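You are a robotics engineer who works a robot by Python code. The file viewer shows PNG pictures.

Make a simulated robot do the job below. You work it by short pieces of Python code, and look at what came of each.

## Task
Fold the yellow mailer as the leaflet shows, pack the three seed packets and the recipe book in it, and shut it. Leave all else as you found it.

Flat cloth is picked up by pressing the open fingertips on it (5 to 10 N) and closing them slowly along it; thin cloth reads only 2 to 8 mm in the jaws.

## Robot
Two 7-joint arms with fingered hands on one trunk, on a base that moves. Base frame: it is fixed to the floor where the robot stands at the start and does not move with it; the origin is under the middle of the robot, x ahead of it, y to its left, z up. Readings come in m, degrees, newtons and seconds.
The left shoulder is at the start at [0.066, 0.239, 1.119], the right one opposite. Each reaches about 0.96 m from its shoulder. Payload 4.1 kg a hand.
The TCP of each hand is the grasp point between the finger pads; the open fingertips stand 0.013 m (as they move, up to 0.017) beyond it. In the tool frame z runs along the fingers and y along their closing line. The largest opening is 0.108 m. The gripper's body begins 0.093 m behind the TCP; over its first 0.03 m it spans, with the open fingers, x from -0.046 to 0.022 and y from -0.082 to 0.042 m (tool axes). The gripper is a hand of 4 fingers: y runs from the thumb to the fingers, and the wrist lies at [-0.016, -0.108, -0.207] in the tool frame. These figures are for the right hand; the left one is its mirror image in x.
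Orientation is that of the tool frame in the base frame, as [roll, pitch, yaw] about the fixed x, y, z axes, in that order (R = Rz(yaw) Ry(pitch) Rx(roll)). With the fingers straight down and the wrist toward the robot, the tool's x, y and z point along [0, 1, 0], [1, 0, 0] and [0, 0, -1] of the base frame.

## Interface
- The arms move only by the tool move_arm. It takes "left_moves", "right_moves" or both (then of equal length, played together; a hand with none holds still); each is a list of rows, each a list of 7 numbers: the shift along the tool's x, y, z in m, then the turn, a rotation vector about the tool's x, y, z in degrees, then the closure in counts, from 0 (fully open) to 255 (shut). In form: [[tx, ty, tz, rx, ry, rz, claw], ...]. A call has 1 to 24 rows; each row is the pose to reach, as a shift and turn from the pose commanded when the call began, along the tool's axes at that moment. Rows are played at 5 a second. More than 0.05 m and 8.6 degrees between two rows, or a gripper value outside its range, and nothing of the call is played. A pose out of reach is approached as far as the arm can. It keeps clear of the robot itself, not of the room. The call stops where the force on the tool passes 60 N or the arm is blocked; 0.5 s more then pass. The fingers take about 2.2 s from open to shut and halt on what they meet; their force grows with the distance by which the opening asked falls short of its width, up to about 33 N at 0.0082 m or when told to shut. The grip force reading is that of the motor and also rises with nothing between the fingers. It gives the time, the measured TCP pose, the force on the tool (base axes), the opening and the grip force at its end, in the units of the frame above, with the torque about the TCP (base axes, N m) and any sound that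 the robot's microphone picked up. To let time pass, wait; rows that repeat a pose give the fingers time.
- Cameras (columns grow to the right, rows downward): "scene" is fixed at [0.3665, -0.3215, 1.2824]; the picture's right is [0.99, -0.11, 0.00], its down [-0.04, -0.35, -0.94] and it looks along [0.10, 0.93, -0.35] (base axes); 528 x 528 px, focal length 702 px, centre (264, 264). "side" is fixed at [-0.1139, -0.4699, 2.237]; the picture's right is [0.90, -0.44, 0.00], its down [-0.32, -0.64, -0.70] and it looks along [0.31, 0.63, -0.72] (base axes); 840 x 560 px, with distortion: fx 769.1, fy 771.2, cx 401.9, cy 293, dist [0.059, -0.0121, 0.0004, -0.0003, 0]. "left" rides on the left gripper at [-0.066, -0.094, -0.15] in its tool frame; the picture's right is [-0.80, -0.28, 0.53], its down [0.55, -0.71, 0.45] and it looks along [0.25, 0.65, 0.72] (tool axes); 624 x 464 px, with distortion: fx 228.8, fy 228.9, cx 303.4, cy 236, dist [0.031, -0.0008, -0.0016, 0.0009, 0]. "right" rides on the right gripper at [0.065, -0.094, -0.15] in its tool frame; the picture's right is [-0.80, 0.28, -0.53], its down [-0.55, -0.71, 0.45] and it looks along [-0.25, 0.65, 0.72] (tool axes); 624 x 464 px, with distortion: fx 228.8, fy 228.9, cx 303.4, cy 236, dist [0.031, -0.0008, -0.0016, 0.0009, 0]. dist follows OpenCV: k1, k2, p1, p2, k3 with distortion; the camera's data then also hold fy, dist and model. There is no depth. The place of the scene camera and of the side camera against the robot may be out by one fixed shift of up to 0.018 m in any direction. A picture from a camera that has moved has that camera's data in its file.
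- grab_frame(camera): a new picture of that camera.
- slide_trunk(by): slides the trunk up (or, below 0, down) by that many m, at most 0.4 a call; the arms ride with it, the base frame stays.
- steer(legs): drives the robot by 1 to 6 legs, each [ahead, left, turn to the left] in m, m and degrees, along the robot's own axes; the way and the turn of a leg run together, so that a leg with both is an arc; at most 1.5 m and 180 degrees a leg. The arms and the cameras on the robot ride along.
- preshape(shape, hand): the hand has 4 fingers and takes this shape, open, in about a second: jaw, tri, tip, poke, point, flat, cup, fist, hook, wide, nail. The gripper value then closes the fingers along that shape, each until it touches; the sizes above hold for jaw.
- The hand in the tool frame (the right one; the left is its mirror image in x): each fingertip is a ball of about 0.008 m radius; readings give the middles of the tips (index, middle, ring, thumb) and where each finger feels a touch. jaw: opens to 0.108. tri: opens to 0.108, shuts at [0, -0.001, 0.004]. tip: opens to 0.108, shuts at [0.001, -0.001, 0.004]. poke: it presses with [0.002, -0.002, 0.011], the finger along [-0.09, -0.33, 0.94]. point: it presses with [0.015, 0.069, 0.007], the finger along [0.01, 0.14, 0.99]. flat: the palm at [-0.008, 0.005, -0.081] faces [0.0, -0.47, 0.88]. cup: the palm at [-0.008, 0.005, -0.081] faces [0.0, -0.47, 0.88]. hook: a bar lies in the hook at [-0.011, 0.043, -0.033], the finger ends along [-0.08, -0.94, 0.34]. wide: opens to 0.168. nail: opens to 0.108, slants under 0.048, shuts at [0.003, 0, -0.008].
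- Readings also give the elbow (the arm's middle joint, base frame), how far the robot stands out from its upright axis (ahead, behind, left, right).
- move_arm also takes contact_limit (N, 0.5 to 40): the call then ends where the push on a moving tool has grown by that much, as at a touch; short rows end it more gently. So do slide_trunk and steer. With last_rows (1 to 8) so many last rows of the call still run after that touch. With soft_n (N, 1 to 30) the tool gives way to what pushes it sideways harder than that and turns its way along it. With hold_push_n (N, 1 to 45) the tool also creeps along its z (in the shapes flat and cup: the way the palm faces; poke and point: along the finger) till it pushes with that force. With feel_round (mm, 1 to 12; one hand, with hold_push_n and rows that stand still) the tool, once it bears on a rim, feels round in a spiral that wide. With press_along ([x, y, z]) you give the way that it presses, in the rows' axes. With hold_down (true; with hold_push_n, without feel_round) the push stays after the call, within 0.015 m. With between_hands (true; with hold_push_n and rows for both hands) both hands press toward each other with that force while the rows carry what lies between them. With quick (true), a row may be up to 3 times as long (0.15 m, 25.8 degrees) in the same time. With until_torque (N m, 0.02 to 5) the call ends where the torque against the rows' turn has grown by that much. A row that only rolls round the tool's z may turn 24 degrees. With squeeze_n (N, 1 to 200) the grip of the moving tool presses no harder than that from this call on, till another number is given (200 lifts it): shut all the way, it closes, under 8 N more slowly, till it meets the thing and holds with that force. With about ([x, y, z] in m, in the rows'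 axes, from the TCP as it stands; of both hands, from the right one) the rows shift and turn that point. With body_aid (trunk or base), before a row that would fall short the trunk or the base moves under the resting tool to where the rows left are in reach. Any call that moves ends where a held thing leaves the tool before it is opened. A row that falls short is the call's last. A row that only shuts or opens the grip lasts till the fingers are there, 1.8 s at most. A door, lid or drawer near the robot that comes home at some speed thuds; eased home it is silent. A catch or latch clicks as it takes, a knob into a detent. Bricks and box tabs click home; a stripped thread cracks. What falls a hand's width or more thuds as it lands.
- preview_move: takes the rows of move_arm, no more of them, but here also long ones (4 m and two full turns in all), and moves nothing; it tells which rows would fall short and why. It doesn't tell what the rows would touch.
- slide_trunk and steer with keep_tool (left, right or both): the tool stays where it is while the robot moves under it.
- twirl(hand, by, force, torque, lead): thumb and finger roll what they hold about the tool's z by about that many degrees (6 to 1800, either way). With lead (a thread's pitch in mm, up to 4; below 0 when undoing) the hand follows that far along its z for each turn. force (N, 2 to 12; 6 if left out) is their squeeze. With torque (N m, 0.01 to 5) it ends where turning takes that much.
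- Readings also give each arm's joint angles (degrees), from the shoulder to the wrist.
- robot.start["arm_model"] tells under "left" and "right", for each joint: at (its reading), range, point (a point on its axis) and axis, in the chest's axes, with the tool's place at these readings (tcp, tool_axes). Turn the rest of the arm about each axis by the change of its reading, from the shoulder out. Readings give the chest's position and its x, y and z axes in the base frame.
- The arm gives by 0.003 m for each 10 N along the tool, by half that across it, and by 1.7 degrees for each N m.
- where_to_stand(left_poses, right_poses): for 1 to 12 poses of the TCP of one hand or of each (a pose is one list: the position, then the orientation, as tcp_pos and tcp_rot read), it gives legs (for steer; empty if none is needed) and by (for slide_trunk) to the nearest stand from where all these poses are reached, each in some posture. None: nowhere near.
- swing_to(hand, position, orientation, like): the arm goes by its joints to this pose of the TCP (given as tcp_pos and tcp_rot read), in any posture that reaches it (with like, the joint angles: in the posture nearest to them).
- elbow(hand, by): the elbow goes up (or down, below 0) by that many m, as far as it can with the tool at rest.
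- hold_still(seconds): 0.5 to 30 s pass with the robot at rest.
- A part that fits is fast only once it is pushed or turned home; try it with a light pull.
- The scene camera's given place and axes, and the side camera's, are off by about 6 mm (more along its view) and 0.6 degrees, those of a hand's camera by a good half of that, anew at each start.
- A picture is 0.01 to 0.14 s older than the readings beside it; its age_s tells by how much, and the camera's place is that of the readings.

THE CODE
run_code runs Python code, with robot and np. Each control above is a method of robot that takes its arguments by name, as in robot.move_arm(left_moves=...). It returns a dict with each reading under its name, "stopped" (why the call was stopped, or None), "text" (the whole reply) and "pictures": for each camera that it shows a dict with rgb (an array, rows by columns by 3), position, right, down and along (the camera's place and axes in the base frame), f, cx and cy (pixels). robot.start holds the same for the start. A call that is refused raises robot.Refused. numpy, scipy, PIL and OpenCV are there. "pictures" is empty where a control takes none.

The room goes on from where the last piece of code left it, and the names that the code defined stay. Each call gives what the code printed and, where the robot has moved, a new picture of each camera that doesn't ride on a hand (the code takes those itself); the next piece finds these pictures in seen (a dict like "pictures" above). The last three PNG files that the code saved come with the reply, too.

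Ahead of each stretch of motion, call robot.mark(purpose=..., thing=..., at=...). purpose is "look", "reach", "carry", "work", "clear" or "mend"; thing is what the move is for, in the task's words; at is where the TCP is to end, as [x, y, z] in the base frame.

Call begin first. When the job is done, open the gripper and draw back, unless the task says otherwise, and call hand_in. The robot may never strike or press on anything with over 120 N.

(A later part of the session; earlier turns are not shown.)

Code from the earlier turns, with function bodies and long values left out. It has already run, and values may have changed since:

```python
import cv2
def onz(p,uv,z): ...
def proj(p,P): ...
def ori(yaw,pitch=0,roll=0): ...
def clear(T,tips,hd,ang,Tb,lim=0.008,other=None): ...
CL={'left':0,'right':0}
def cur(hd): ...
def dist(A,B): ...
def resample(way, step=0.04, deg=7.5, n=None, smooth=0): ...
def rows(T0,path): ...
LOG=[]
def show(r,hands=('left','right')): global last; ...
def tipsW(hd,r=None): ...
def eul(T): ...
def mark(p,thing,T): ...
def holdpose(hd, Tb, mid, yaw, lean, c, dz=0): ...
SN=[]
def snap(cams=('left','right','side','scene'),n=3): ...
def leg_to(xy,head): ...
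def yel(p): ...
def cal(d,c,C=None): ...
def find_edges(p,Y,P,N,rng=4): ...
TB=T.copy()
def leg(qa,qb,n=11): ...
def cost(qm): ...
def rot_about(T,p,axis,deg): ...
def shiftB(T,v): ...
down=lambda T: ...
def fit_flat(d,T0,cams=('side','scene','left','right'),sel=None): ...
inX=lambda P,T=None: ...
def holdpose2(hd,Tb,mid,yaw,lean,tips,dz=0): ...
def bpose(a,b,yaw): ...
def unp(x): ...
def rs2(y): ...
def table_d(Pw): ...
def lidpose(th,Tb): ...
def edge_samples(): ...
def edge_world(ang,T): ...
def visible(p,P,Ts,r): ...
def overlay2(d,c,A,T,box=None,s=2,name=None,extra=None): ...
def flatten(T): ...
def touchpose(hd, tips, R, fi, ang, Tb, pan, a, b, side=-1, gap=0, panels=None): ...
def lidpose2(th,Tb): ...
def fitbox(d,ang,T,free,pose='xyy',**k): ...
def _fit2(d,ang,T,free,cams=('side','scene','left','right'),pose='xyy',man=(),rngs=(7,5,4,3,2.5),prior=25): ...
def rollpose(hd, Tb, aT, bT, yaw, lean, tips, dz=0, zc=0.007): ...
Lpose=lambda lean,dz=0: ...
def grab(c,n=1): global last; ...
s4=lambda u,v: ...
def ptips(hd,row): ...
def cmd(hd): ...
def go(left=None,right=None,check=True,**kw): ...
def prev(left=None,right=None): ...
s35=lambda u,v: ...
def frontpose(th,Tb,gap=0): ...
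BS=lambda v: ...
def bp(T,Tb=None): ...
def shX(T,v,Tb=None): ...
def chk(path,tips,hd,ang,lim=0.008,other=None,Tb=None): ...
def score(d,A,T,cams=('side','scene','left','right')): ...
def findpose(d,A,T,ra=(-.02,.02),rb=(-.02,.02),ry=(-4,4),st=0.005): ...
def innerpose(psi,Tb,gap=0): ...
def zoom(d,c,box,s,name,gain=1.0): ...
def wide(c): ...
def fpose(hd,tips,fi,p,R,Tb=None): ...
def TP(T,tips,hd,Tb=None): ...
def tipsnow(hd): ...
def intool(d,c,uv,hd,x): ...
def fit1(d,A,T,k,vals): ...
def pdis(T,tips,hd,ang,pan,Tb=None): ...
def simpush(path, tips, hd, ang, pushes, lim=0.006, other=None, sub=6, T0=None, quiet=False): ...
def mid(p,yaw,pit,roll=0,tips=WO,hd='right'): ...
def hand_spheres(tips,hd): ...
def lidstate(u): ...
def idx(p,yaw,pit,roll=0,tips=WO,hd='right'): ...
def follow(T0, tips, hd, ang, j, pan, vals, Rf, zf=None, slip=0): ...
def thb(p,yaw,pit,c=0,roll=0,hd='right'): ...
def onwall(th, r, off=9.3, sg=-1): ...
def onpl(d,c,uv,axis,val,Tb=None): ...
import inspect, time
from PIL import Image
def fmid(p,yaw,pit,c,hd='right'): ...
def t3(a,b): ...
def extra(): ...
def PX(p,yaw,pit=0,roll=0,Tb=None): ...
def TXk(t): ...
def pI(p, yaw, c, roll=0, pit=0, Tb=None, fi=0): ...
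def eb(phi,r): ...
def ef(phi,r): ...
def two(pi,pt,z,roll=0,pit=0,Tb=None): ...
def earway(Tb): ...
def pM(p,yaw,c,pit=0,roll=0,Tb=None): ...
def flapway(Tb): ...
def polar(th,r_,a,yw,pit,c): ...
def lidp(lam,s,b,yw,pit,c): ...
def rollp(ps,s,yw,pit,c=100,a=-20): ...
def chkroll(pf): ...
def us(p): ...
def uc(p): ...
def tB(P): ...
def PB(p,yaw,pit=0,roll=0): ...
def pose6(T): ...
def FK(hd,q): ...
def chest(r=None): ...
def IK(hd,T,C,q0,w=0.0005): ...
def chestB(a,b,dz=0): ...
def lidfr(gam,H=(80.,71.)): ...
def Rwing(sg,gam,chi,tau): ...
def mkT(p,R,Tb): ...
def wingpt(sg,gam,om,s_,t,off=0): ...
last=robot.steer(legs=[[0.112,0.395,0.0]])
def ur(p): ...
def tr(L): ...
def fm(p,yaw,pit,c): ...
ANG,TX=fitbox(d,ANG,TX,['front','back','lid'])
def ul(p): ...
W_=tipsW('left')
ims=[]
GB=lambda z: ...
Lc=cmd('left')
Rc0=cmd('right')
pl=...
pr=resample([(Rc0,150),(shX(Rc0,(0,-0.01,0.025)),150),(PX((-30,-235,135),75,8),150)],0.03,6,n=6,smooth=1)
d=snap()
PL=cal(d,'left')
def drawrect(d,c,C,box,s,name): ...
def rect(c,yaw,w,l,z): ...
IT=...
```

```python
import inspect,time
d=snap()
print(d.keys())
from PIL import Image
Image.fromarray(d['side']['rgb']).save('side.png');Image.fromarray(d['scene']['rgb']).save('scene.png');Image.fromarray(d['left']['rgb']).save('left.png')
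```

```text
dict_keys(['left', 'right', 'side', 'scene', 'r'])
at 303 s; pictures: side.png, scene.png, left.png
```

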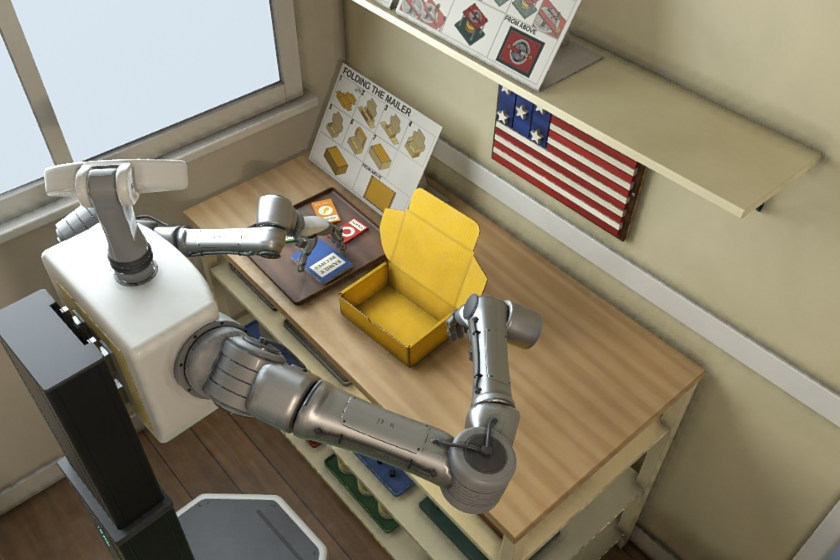

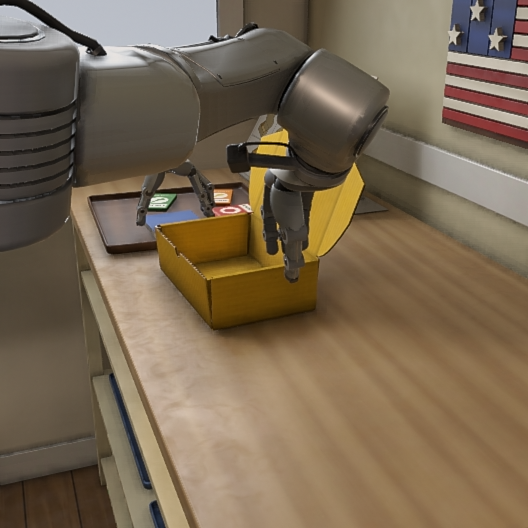

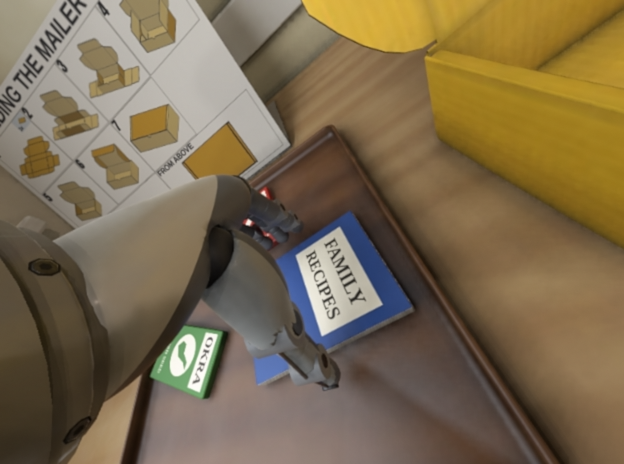

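```python
print(IT)
print('tips',[tB(p).round(1) for p in tipsW('left')])
print('cmd',tB(cmd('left')[:3,3]).round(1),CL)
drawrect(d,'left',[rect(*v) for v in IT.values()],(140,160,440,420),3,'l.png')
drawrect(d,'side',[rect(*v) for v in IT.values()],(260,180,400,300),6,'s.png')
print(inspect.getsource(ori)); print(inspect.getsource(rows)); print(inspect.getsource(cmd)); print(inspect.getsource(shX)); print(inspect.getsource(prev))
```

```text
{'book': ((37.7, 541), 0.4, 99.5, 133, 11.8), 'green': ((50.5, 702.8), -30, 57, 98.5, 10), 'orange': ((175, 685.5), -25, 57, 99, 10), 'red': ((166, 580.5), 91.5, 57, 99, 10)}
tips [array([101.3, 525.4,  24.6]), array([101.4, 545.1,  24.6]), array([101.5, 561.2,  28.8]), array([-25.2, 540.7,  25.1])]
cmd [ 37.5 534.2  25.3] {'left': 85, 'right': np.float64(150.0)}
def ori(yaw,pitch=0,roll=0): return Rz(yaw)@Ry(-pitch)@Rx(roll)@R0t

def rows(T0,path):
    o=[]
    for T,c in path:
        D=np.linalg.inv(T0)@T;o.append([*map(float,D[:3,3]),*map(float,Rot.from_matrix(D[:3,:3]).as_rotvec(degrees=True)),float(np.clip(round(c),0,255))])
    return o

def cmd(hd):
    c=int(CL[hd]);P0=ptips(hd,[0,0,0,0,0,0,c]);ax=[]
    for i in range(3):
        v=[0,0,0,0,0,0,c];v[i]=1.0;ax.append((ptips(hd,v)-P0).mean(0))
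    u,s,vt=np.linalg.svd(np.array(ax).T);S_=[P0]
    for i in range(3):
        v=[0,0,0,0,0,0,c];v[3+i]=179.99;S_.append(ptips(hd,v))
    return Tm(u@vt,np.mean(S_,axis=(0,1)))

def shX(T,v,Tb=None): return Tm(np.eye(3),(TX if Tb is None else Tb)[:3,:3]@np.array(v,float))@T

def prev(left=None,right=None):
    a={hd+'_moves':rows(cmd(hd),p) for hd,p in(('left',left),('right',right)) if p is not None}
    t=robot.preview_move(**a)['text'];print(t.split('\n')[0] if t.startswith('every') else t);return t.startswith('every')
at 303 s; pictures: scene, side, l.png, s.png
```

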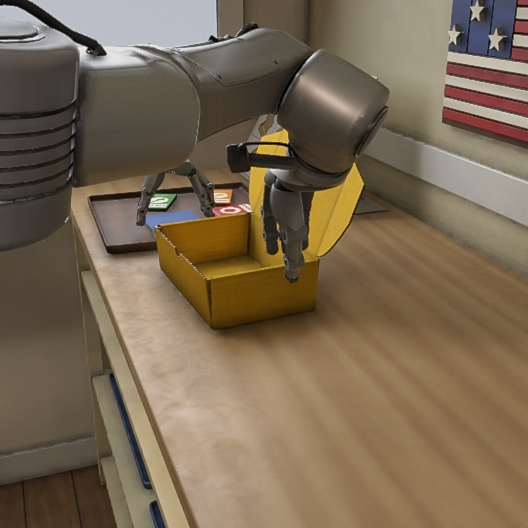

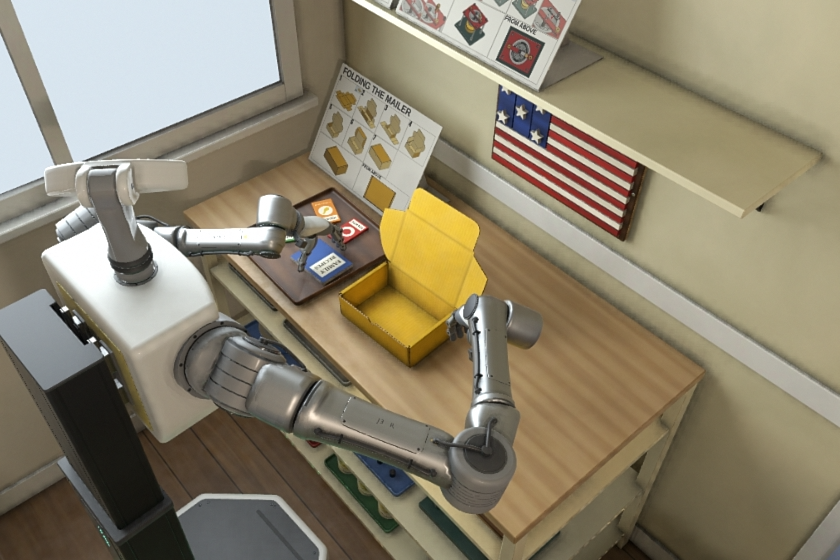

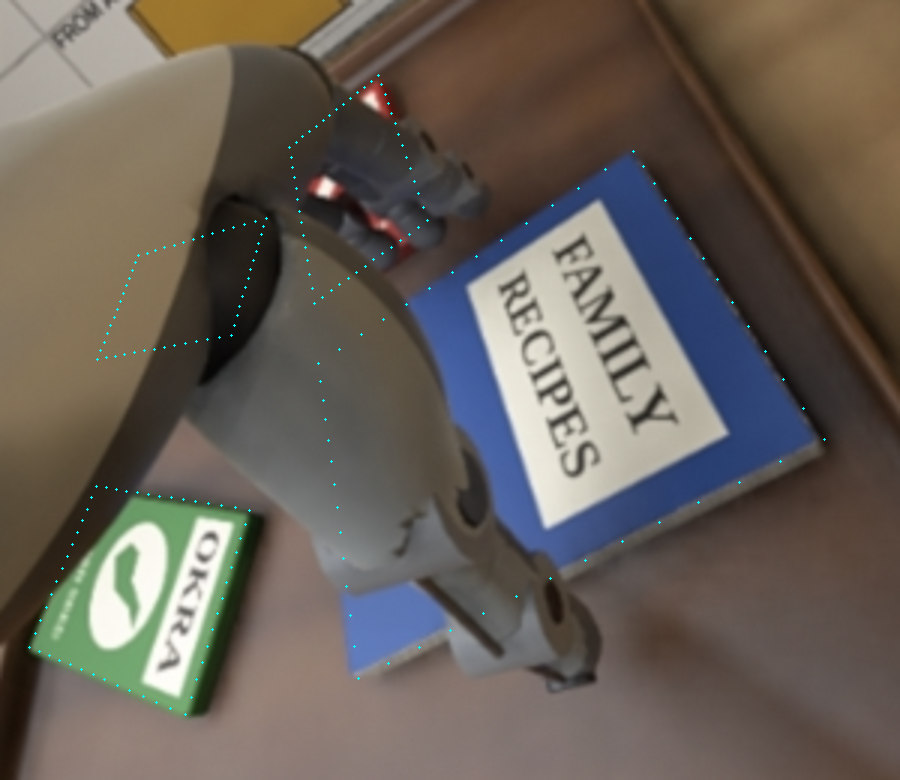

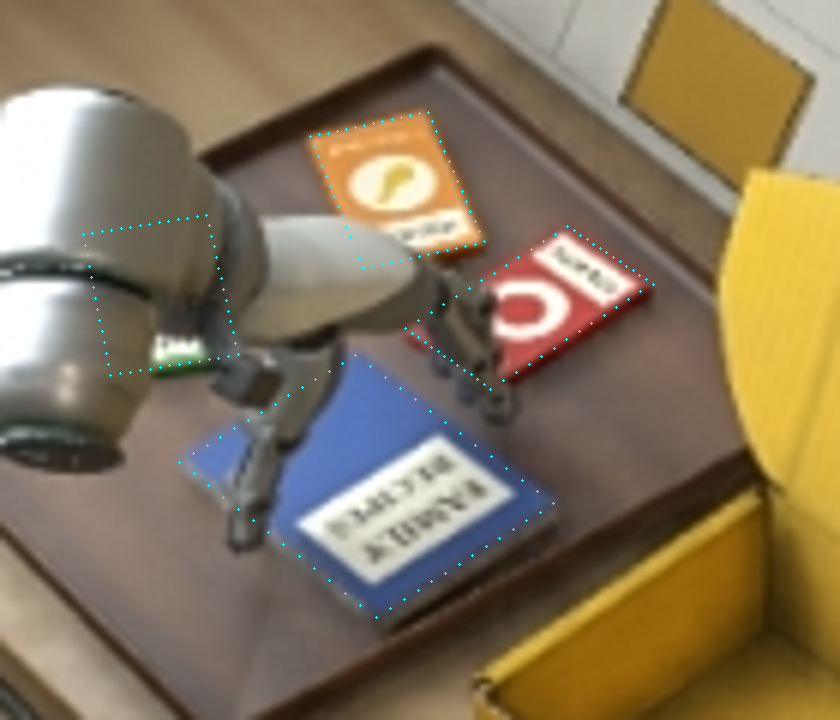

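```python
mark('reach','recipe book',GB(10))
r=go(left=[(GB(z),85) for z in (18,14,11.5,9.5,8)],contact_limit=2.5)
extra();print([tB(p).round(1) for p in tipsW('left')])
```

```text
t 304.5 stopped: stopped in row 5 (left hand): the force on the tool changed by as much as was asked; the commanded pose now lies on the row's line, as far along as the tool got {"left joints allow a turn about the tool's z of": [240.0, -90.0], 'stops so far': '1, the hardest at 62 N', 'stopped in row 5 (left hand)': "the force on the tool changed by as much as was asked; the commanded pose now lies on the row's line, as far along as the tool got"}
  left B [ 37.7 535.8  11. ] F [0.5 0.5 0.1] M [ 0. -0.  0.] w 0.1126 g 0.0 q [ 20  42 -40 116  14 -76  55] elb [-0.3  0.8  0.1] {'left_touch': [None, [0.0142, 0.0679, 0.0118], None, None]}
  right B [ 13.7  20.2 134.6] F [0.1 0.4 0.1] M [-0.  0.  0.] w 0.0456 g 0.1 q [ 41  72 -44 112 107 -53 -41] elb [-0.3 -0.3  0.4] {}
['t: 304.5', 'stops so far: 1, the hardest at 62 N', "stopped in row 5 (left hand): the force on the tool changed by as much as was asked; the commanded pose now lies on the row's line, as far along as the tool got"]
[array([101.7, 527.4,   9.2]), array([101.8, 547.1,   9.2]), array([101.9, 563.2,  13.4]), array([-24.8, 542.7,   9.5])]
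at 304 s; pictures: scene, side
```

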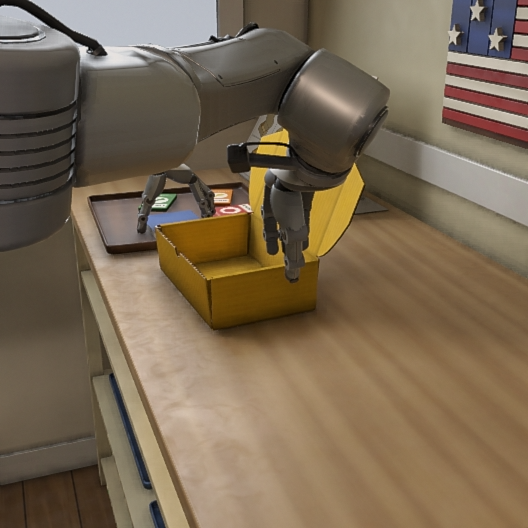

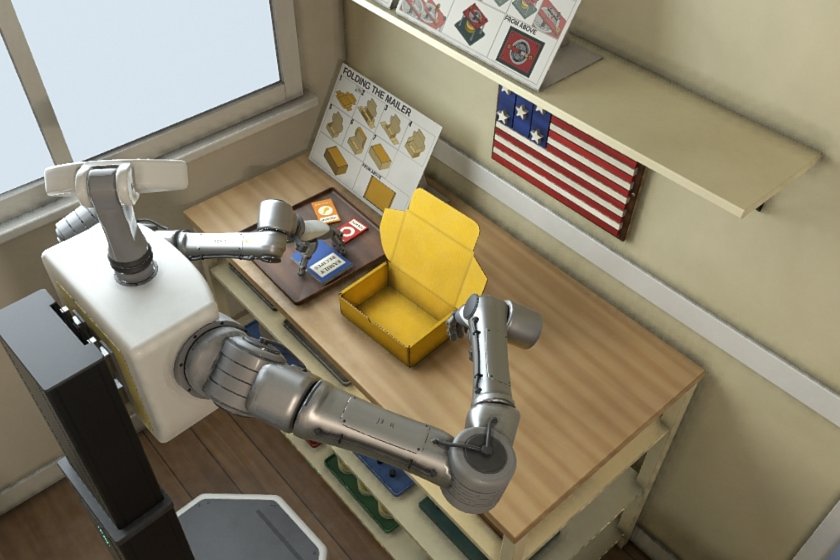

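```python
CL['left']=85
T=cmd('left');print(tB(T[:3,3]).round(1))
T1=shX(T,(0,0,0.0012),TB)
mark('reach','recipe book',T1)
r=go(left=[(T1,100),(T1,125),(T1,160)],squeeze_n=12)
extra();print([tB(p).round(1) for p in tipsW('left')])
time.sleep(0.5);d=snap()
drawrect(d,'left',[rect(*v) for v in IT.values()],(140,160,440,420),3,'l.png')
```

```text
[ 37.5 534.8  11.3]
t 306.0 stopped: None {'left_mean force': [0.05, 0.04, 0.89], 'right_mean force': [0.1, -0.09, -0.03], "left joints allow a turn about the tool's z of": [240.0, -90.0], 'stops so far': '1, the hardest at 62 N'}
  left B [ 36.5 534.3  13.2] F [ 0.8 -0.1  2. ] M [ 0. -0.  0.] w 0.0962 g 12.0 q [ 20  42 -40 116  14 -76  55] elb [-0.3  0.8  0.2] {'left_touch': [[-0.0095, 0.0495, 0.0028], [0.0097, 0.0519, 0.0063], [0.0268, 0.0492, 0.0008], [0.0057, -0.0496, 0.001]]}
  right B [ 13.6  20.  134.6] F [-0.2  0.9  0.4] M [-0.  0.  0.] w 0.0456 g 0.1 q [ 41  72 -44 112 107 -53 -41] elb [-0.3 -0.3  0.4] {}
['t: 306.0', 'stops so far: 1, the hardest at 62 N']
[array([ 91.8, 526.1,   9.1]), array([ 91.5, 544.7,  10.7]), array([ 92.5, 562.9,  14.4]), array([-20.1, 540.3,  10.5])]
at 306 s; pictures: scene, side, l.png
```

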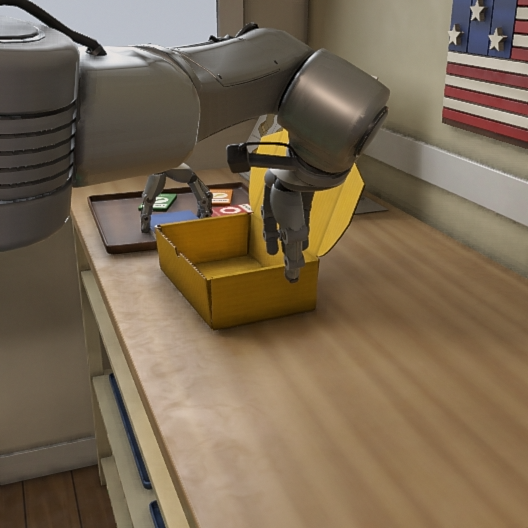

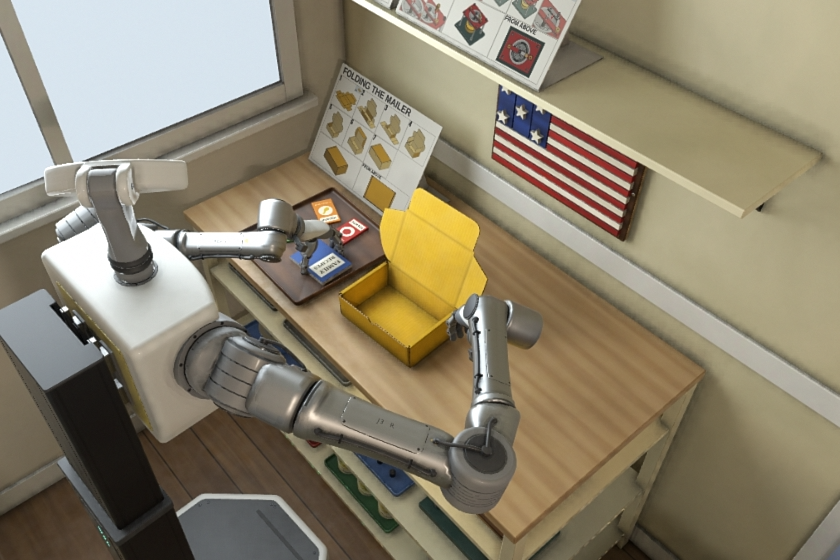

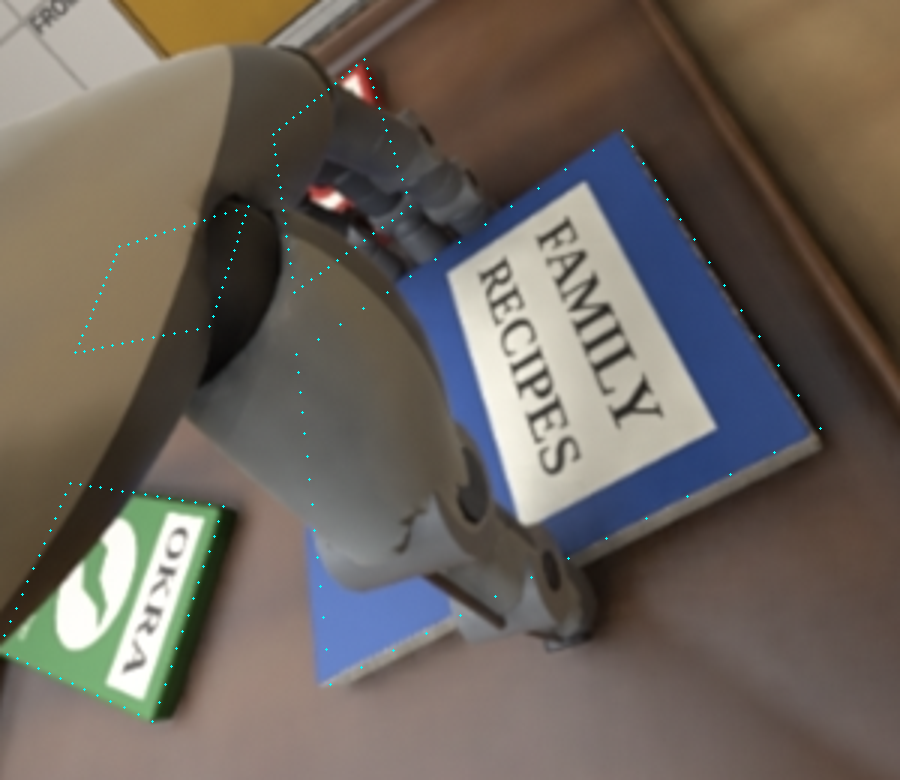

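```python
tp=np.array(last['left_fingertips']);print(tp*1000)
for a in (-4,-2,0,2):
    for z in (60,40,25,13):
        print(a,z,clear(PX((a,-6,z),0,1),tp,'left',ANG,TX,12))
print(ANG)
```

```text
[[ -8.9  55.1   5.2]
 [  9.8  55.1   3.6]
 [ 27.9  56.3   0. ]
 [  6.7 -56.6   1.7]]
-4 60 {'base': 'idxT:48', 'front': 'th3:8', 'back': 'mid2:10', 'lid': 'mid2:10', 'tuck': 'mid1:114', 'eBL': 'idxT:103', 'eFL': 'th1:110', 'outL': 'palm:104', 'spL': 'palm:98', 'inL': 'palm:98', 'wL': 'rng1:102', 'eBR': 'rngT:72', 'eFR': 'th2:92', 'outR': 'rngT:75', 'spR': 'rngT:69', 'inR': 'rngT:68', 'wR': 'rngT:72', 'table': 'idxT:50'}
-4 40 {'base': 'idxT:28', 'front': 'th2:6', 'back': 'mid2:8', 'lid': 'mid2:8', 'tuck': 'mid1:128', 'eBL': 'palm:92', 'eFL': 'palm:99', 'outL': 'palm:92', 'spL': 'palm:86', 'inL': 'palm:86', 'wL': 'rng1:97', 'eBR': 'rngT:72', 'eFR': 'rngT:92', 'outR': 'rngT:75', 'spR': 'rngT:74', 'inR': 'rngT:68', 'wR': 'rngT:77', 'table': 'idxT:30'}
-4 25 {'base': 'idxT:13', 'front': 'th2:5', 'back': 'mid1:6', 'lid': 'mid1:6', 'tuck': 'palm:137', 'eBL': 'palm:85', 'eFL': 'palm:91', 'outL': 'palm:86', 'spL': 'palm:79', 'inL': 'palm:79', 'wL': 'rng1:93', 'eBR': 'rngT:72', 'eFR': 'rngT:91', 'outR': 'rngT:75', 'spR': 'rngT:81', 'inR': 'rngT:68', 'wR': 'rngT:84', 'table': 'idxT:15'}
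-4 13 {'base': 'idxT:1', 'front': 'th2:4', 'back': 'mid1:6', 'lid': 'mid1:10', 'tuck': 'palm:145', 'eBL': 'palm:80', 'eFL': 'palm:86', 'outL': 'palm:81', 'spL': 'palm:74', 'inL': 'palm:74', 'wL': 'rng1:90', 'eBR': 'rngT:72', 'eFR': 'cam:88', 'outR': 'rngT:75', 'spR': 'idx1:85', 'inR': 'rngT:68', 'wR': 'rngT:91', 'table': 'idxT:3'}
-2 60 {'base': 'idxT:48', 'front': 'th3:10', 'back': 'mid2:8', 'lid': 'mid2:8', 'tuck': 'mid1:113', 'eBL': 'idxT:103', 'eFL': 'th1:110', 'outL': 'palm:104', 'spL': 'palm:98', 'inL': 'palm:98', 'wL': 'rng1:101', 'eBR': 'rngT:72', 'eFR': 'th2:92', 'outR': 'rngT:75', 'spR': 'rngT:69', 'inR': 'rngT:68', 'wR': 'rngT:71', 'table': 'idxT:50'}
-2 40 {'base': 'idxT:28', 'front': 'th2:8', 'back': 'mid2:6', 'lid': 'mid2:6', 'tuck': 'palm:126', 'eBL': 'palm:92', 'eFL': 'palm:100', 'outL': 'palm:92', 'spL': 'palm:86', 'inL': 'palm:86', 'wL': 'rng1:95', 'eBR': 'rngT:72', 'eFR': 'th2:92', 'outR': 'rngT:75', 'spR': 'rngT:74', 'inR': 'rngT:68', 'wR': 'rngT:77', 'table': 'idxT:30'}
-2 25 {'base': 'idxT:13', 'front': 'th2:7', 'back': 'mid1:4', 'lid': 'mid1:4', 'tuck': 'palm:135', 'eBL': 'palm:85', 'eFL': 'palm:92', 'outL': 'palm:86', 'spL': 'palm:79', 'inL': 'palm:79', 'wL': 'rng1:92', 'eBR': 'rngT:72', 'eFR': 'th2:92', 'outR': 'rngT:75', 'spR': 'rngT:81', 'inR': 'rngT:68', 'wR': 'rngT:84', 'table': 'idxT:15'}
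-2 13 {'base': 'idxT:1', 'front': 'th2:6', 'back': 'mid1:4', 'lid': 'mid1:8', 'tuck': 'palm:143', 'eBL': 'palm:80', 'eFL': 'palm:86', 'outL': 'palm:81', 'spL': 'palm:74', 'inL': 'palm:74', 'wL': 'rng1:89', 'eBR': 'rngT:72', 'eFR': 'cam:87', 'outR': 'rngT:75', 'spR': 'cam:85', 'inR': 'rngT:68', 'wR': 'rngT:91', 'table': 'idxT:3'}
0 60 {'base': 'idxT:48', 'front': 'th3:12', 'back': 'mid2:6', 'lid': 'mid2:6', 'tuck': 'mid1:111', 'eBL': 'idxT:103', 'eFL': 'th1:110', 'outL': 'palm:104', 'spL': 'palm:98', 'inL': 'palm:98', 'wL': 'rng1:99', 'eBR': 'rngT:72', 'eFR': 'th2:92', 'outR': 'rngT:75', 'spR': 'rngT:69', 'inR': 'rngT:68', 'wR': 'rngT:70', 'table': 'idxT:50'}
0 40 {'base': 'idxT:28', 'front': 'th2:10', 'back': 'mid2:4', 'lid': 'mid2:4', 'tuck': 'palm:125', 'eBL': 'palm:92', 'eFL': 'palm:100', 'outL': 'palm:92', 'spL': 'palm:86', 'inL': 'palm:86', 'wL': 'rng1:94', 'eBR': 'rngT:72', 'eFR': 'th2:92', 'outR': 'rngT:75', 'spR': 'rngT:74', 'inR': 'rngT:68', 'wR': 'rngT:76', 'table': 'idxT:30'}
0 25 {'base': 'idxT:13', 'front': 'th2:9', 'back': 'mid1:2', 'lid': 'mid1:2', 'tuck': 'palm:134', 'eBL': 'palm:85', 'eFL': 'palm:92', 'outL': 'palm:86', 'spL': 'palm:79', 'inL': 'palm:79', 'wL': 'rng1:91', 'eBR': 'rngT:72', 'eFR': 'th2:92', 'outR': 'rngT:75', 'spR': 'rngT:81', 'inR': 'rngT:68', 'wR': 'rngT:83', 'table': 'idxT:15'}
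0 13 {'base': 'idxT:1', 'front': 'th2:8', 'back': 'mid1:2', 'lid': 'mid1:7', 'tuck': 'palm:142', 'eBL': 'palm:80', 'eFL': 'palm:87', 'outL': 'palm:81', 'spL': 'palm:74', 'inL': 'palm:74', 'wL': 'rng1:88', 'eBR': 'rngT:72', 'eFR': 'cam:87', 'outR': 'rngT:75', 'spR': 'cam:84', 'inR': 'rngT:68', 'wR': 'rngT:90', 'table': 'idxT:3'}
2 60 {'base': 'idxT:48', 'front': 'th2:14', 'back': 'mid2:4', 'lid': 'mid2:4', 'tuck': 'mid1:110', 'eBL': 'idxT:103', 'eFL': 'th1:110', 'outL': 'palm:104', 'spL': 'palm:98', 'inL': 'palm:98', 'wL': 'rng1:98', 'eBR': 'rngT:72', 'eFR': 'th2:92', 'outR': 'rngT:75', 'spR': 'rngT:69', 'inR': 'rngT:68', 'wR': 'rngT:70', 'table': 'idxT:50'}
2 40 {'base': 'idxT:28', 'front': 'th2:12', 'back': 'mid2:2', 'lid': 'mid2:2', 'tuck': 'palm:123', 'eBL': 'palm:92', 'eFL': 'palm:101', 'outL': 'palm:92', 'spL': 'palm:86', 'inL': 'palm:86', 'wL': 'rng1:93', 'eBR': 'rngT:72', 'eFR': 'th2:92', 'outR': 'rngT:75', 'spR': 'rngT:74', 'inR': 'rngT:68', 'wR': 'rngT:76', 'table': 'idxT:30'}
2 25 {'base': 'idxT:13', 'front': 'th2:11', 'back': 'mid1:0', 'lid': 'mid1:0', 'tuck': 'palm:132', 'eBL': 'palm:84', 'eFL': 'palm:93', 'outL': 'palm:86', 'spL': 'palm:79', 'inL': 'palm:79', 'wL': 'rng1:89', 'eBR': 'rngT:72', 'eFR': 'th2:92', 'outR': 'rngT:75', 'spR': 'rngT:81', 'inR': 'rngT:68', 'wR': 'rngT:83', 'table': 'idxT:15'}
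2 13 {'base': 'idxT:1', 'front': 'th2:10', 'back': 'mid1:-0', 'lid': 'mid1:6', 'tuck': 'palm:140', 'eBL': 'palm:80', 'eFL': 'palm:87', 'outL': 'palm:81', 'spL': 'palm:74', 'inL': 'palm:74', 'wL': 'rng1:87', 'eBR': 'rngT:72', 'eFR': 'cam:86', 'outR': 'rngT:75', 'spR': 'cam:84', 'inR': 'rngT:68', 'wR': 'rngT:90', 'table': 'idxT:3'}
{'back': np.float64(87.88950974991829), 'lid': np.float64(-21.003990927412524), 'wR': np.float64(11.389136049939598), 'eBL': np.float64(89.18282322537323), 'eBR': 89, 'tuck': np.float64(0.5511822450094264), 'front': np.float64(85.96940989360745), 'eFR': 89, 'eFL': np.float64(90.38081526970807), 'spR': 88, 'inR': 92, 'outR': 90, 'wL': np.float64(-2.488699938220309), 'outL': 90, 'spL': 95, 'inL': 85}
at 306 s; pictures: none, as the robot has not moved
```

```python
T0=cmd('left');c=160
PK=lambda z,a=-3,b=-6:PX((a,b,z),0,1)
way=[(T0,c),(shX(T0,(0,0,0.045),TB),c),(PB((34,490,118),0.5,1),c),(PK(118,b=10),c),(PK(88),c)]
p=resample(way,0.03,7,smooth=2)
oth=(cur('right'),np.array(last['right_fingertips']),'right')
for T,_ in p: print(tB(T[:3,3]).round(0),clear(T,tp,'left',ANG,TX,0.015,other=oth))
prev(left=p)
```

```text
[ 37. 534.  40.] {}
[ 37. 526.  67.] {}
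[ 36. 510.  90.] {}
[ 35. 487. 105.] {}
[ 35. 460. 112.] {}
[ 35. 432. 116.] {}
[ 35. 404. 118.] {}
[ 35. 376. 118.] {}
[ 36. 348. 118.] {}
[ 36. 320. 117.] {}
[ 36. 292. 115.] {}
[ 36. 265. 108.] {}
[ 37. 248.  88.] {}
every row is in reach
at 306 s; pictures: scene, side
```

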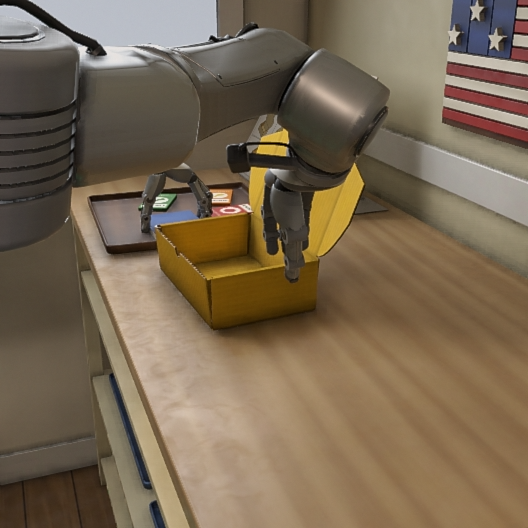

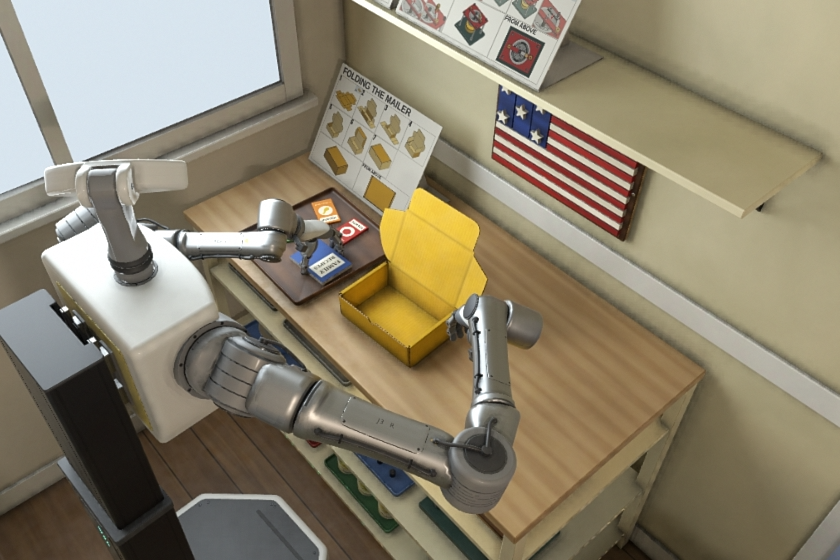

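```python
p=[(shX(T0,(0,0,0.008),TB),c)]+p
mark('carry','recipe book',PK(13))
r=go(left=p)
extra();time.sleep(0.6);d=snap()
Image.fromarray(d['left']['rgb']).resize((1248,928),Image.BICUBIC).save('left.png');Image.fromarray(d['right']['rgb']).resize((1248,928),Image.BICUBIC).save('right.png')
```

```text
t 309.5 stopped: None {"left joints allow a turn about the tool's z of": [250.0, -30.0], 'stops so far': '1, the hardest at 62 N'}
  left B [ 37.8 246.   86.9] F [ 0.   0.  -0.9] M [-0.  0.  0.] w 0.0937 g 12.3 q [  43   12  -56  106    8 -101   70] elb [-0.2  0.6  0.2] {'left_touch': [[-0.0087, 0.0492, 0.0017], [0.01, 0.0482, 0.0036], [0.0272, 0.0505, 0.002], [0.006, -0.0509, 0.0017]]}
  right B [ 13.6  19.9 134.6] F [ 0.6  0.1 -0.5] M [-0. -0.  0.] w 0.0456 g 0.1 q [ 41  72 -44 112 107 -53 -41] elb [-0.3 -0.3  0.4] {}
['t: 309.5', 'stops so far: 1, the hardest at 62 N']
at 309 s; pictures: scene, side, left.png, right.png
```

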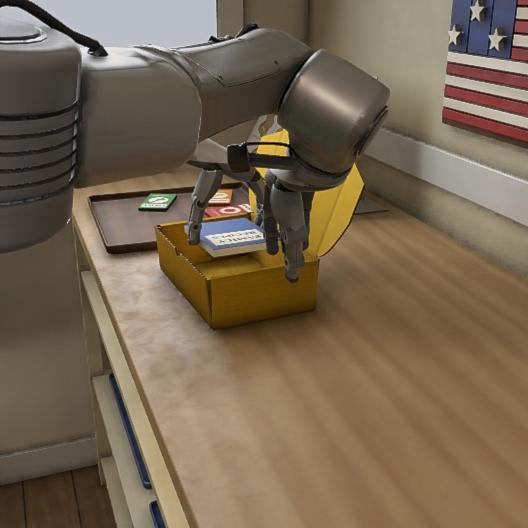

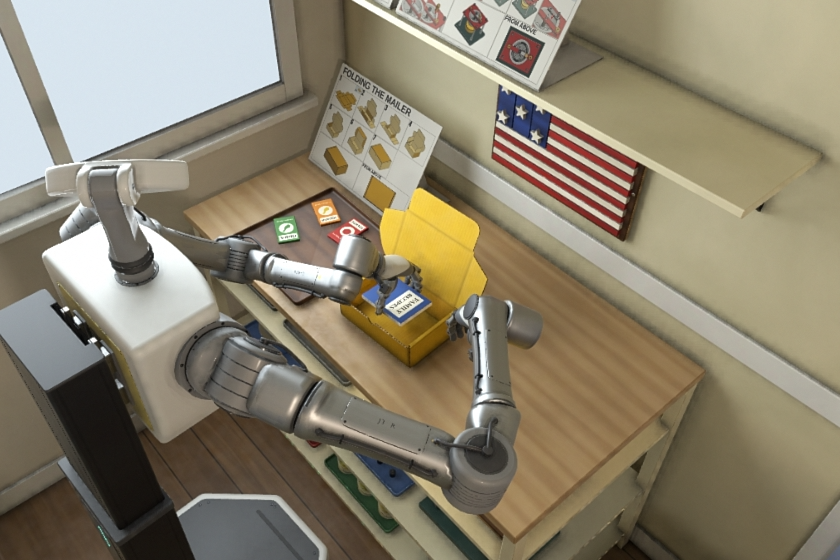

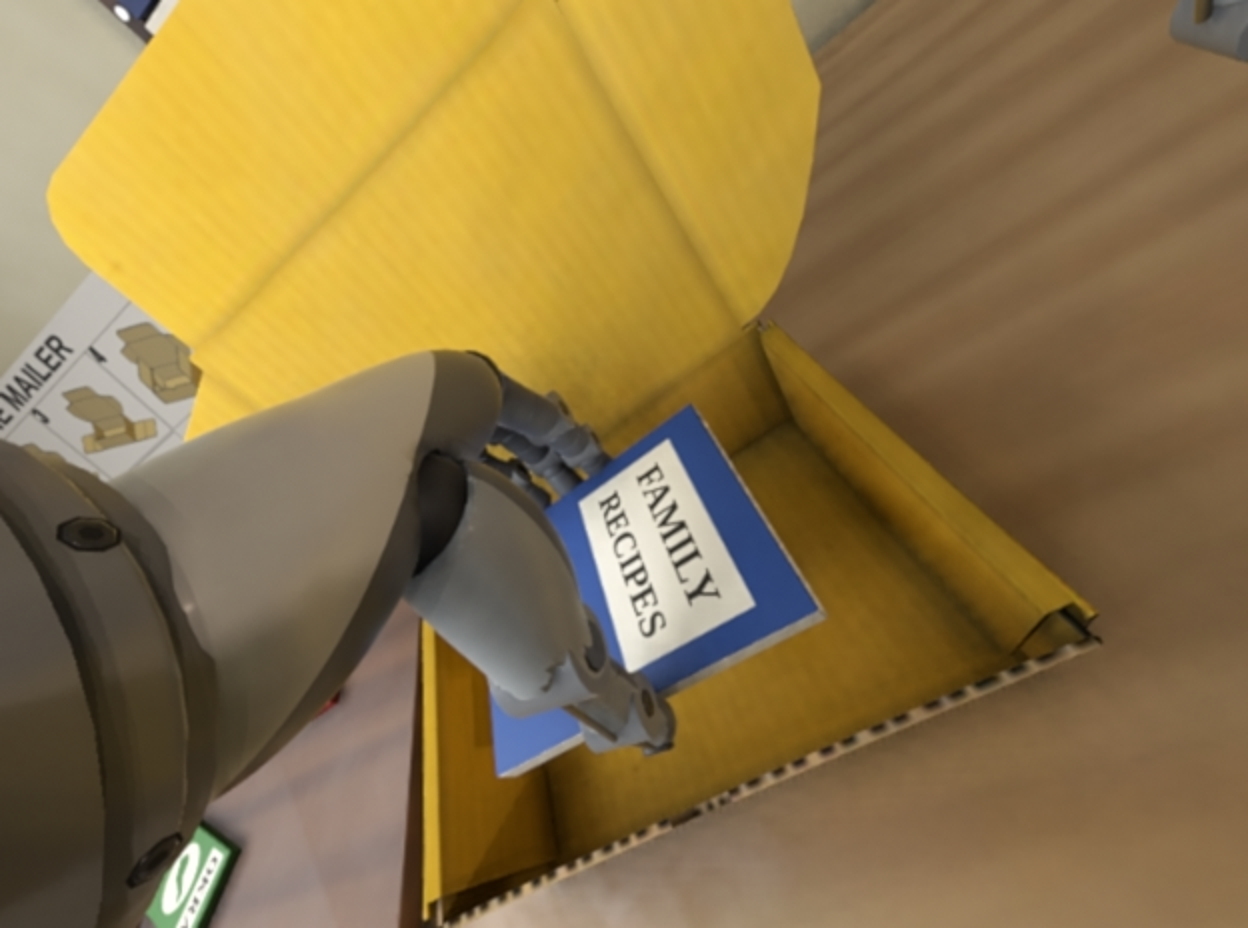

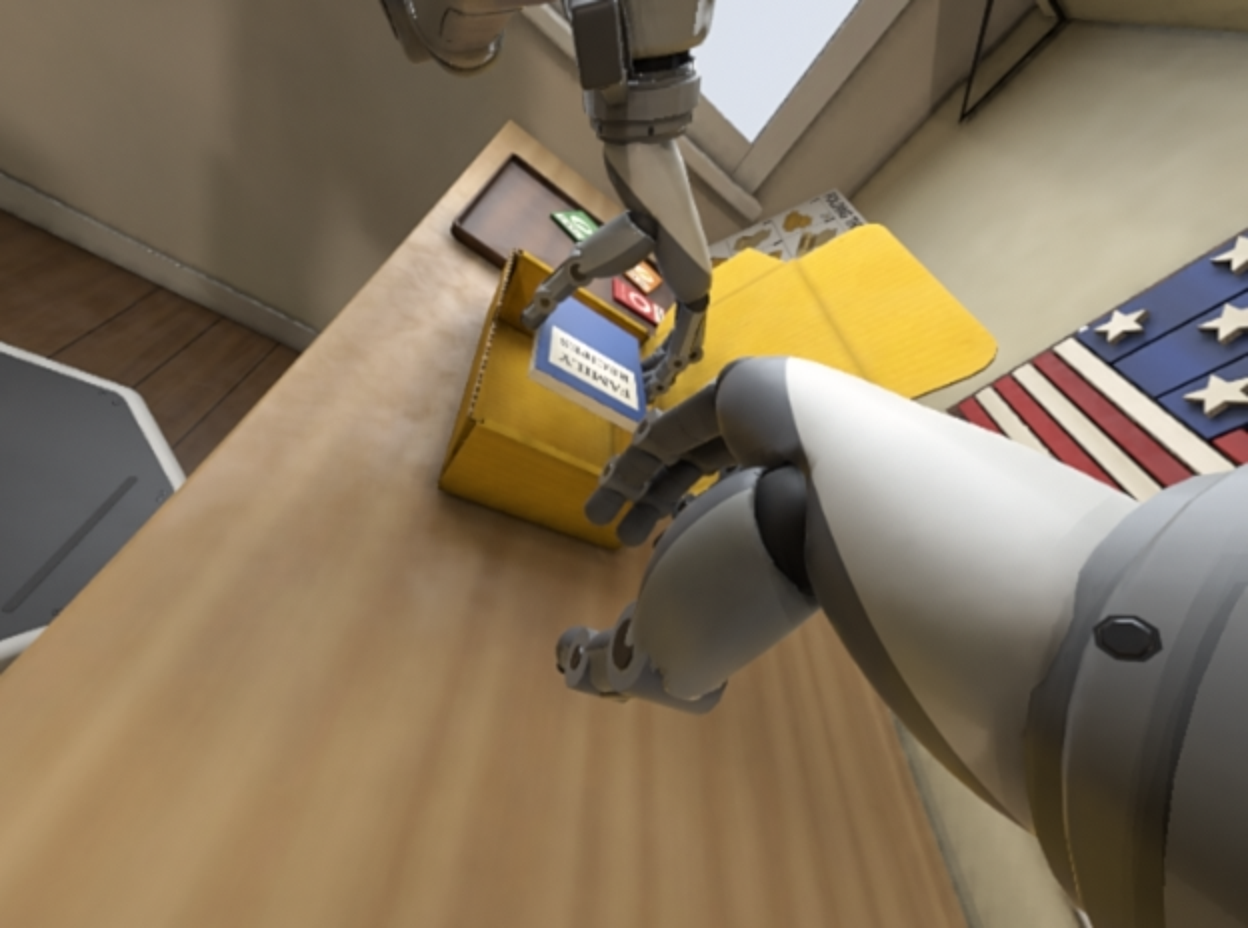

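```python
r=go(left=[(PK(z),160) for z in (68,50,35)])
r=go(left=[(PK(z),160) for z in (26,19,14,11,9)],contact_limit=2.5)
extra();time.sleep(0.5);d=snap()
print([tB(p).round(1) for p in tipsW('left')])
drawrect(d,'side',[rect(*v) for k,v in IT.items() if k!='book'],(260,180,400,300),6,'s.png')
Image.fromarray(d['left']['rgb']).resize((1248,928),Image.BICUBIC).save('left.png')
```

```text
t 310.7 stopped: None {"left joints allow a turn about the tool's z of": [250.0, -40.0], 'stops so far': '1, the hardest at 62 N'}
  left B [ 36.8 248.2  34.4] F [ 0.9  0.1 -1.2] M [-0.  0. -0.] w 0.0941 g 12.1 q [ 40  13 -60 101   5 -94  72] elb [-0.2  0.6  0.1] {'left_touch': [[-0.0094, 0.0485, 0.0018], [0.0106, 0.0495, 0.004], [0.0271, 0.0491, 0.0017], [0.0061, -0.051, 0.0014]]}
  right B [ 13.1  18.3 134.7] F [ 0.1 -0.  -0.2] M [ 0.  0. -0.] w 0.0456 g 0.1 q [ 41  72 -44 112 107 -53 -41] elb [-0.3 -0.3  0.4] {}
t 312.6 stopped: stopped in row 5 (left hand): the force on the tool changed by as much as was asked; the commanded pose now lies on the row's line, as far along as the tool got {"left joints allow a turn about the tool's z of": [240.0, -50.0], 'stops so far': '1, the hardest at 62 N', 'stopped in row 5 (left hand)': "the force on the tool changed by as much as was asked; the commanded pose now lies on the row's line, as far along as the tool got"}
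  left B [ 37.  247.   11.6] F [ 0.5 -0.5  0.4] M [ 0.1 -0.  -0. ] w 0.0951 g 12.0 q [ 38  13 -61  99   3 -91  73] elb [-0.2  0.6  0.1] {'left_touch': [[-0.0083, 0.0488, 0.0031], [0.0099, 0.0505, 0.0049], [0.0267, 0.0499, 0.001], [0.0062, -0.0517, 0.0019]]}
  right B [ 13.2  18.4 134.5] F [1.  0.1 0.7] M [-0. -0. -0.] w 0.0456 g 0.1 q [ 41  72 -44 112 107 -53 -41] elb [-0.3 -0.3  0.4] {}
['t: 312.6', 'stops so far: 1, the hardest at 62 N', "stopped in row 5 (left hand): the force on the tool changed by as much as was asked; the commanded pose now lies on the row's line, as far along as the tool got"]
[array([ 91.8, 238.4,   6.4]), array([ 92.4, 256.3,   8.2]), array([ 91.7, 274.4,  12.7]), array([-19.8, 253.6,   9.2])]
at 313 s; pictures: scene, side, s.png, left.png
```

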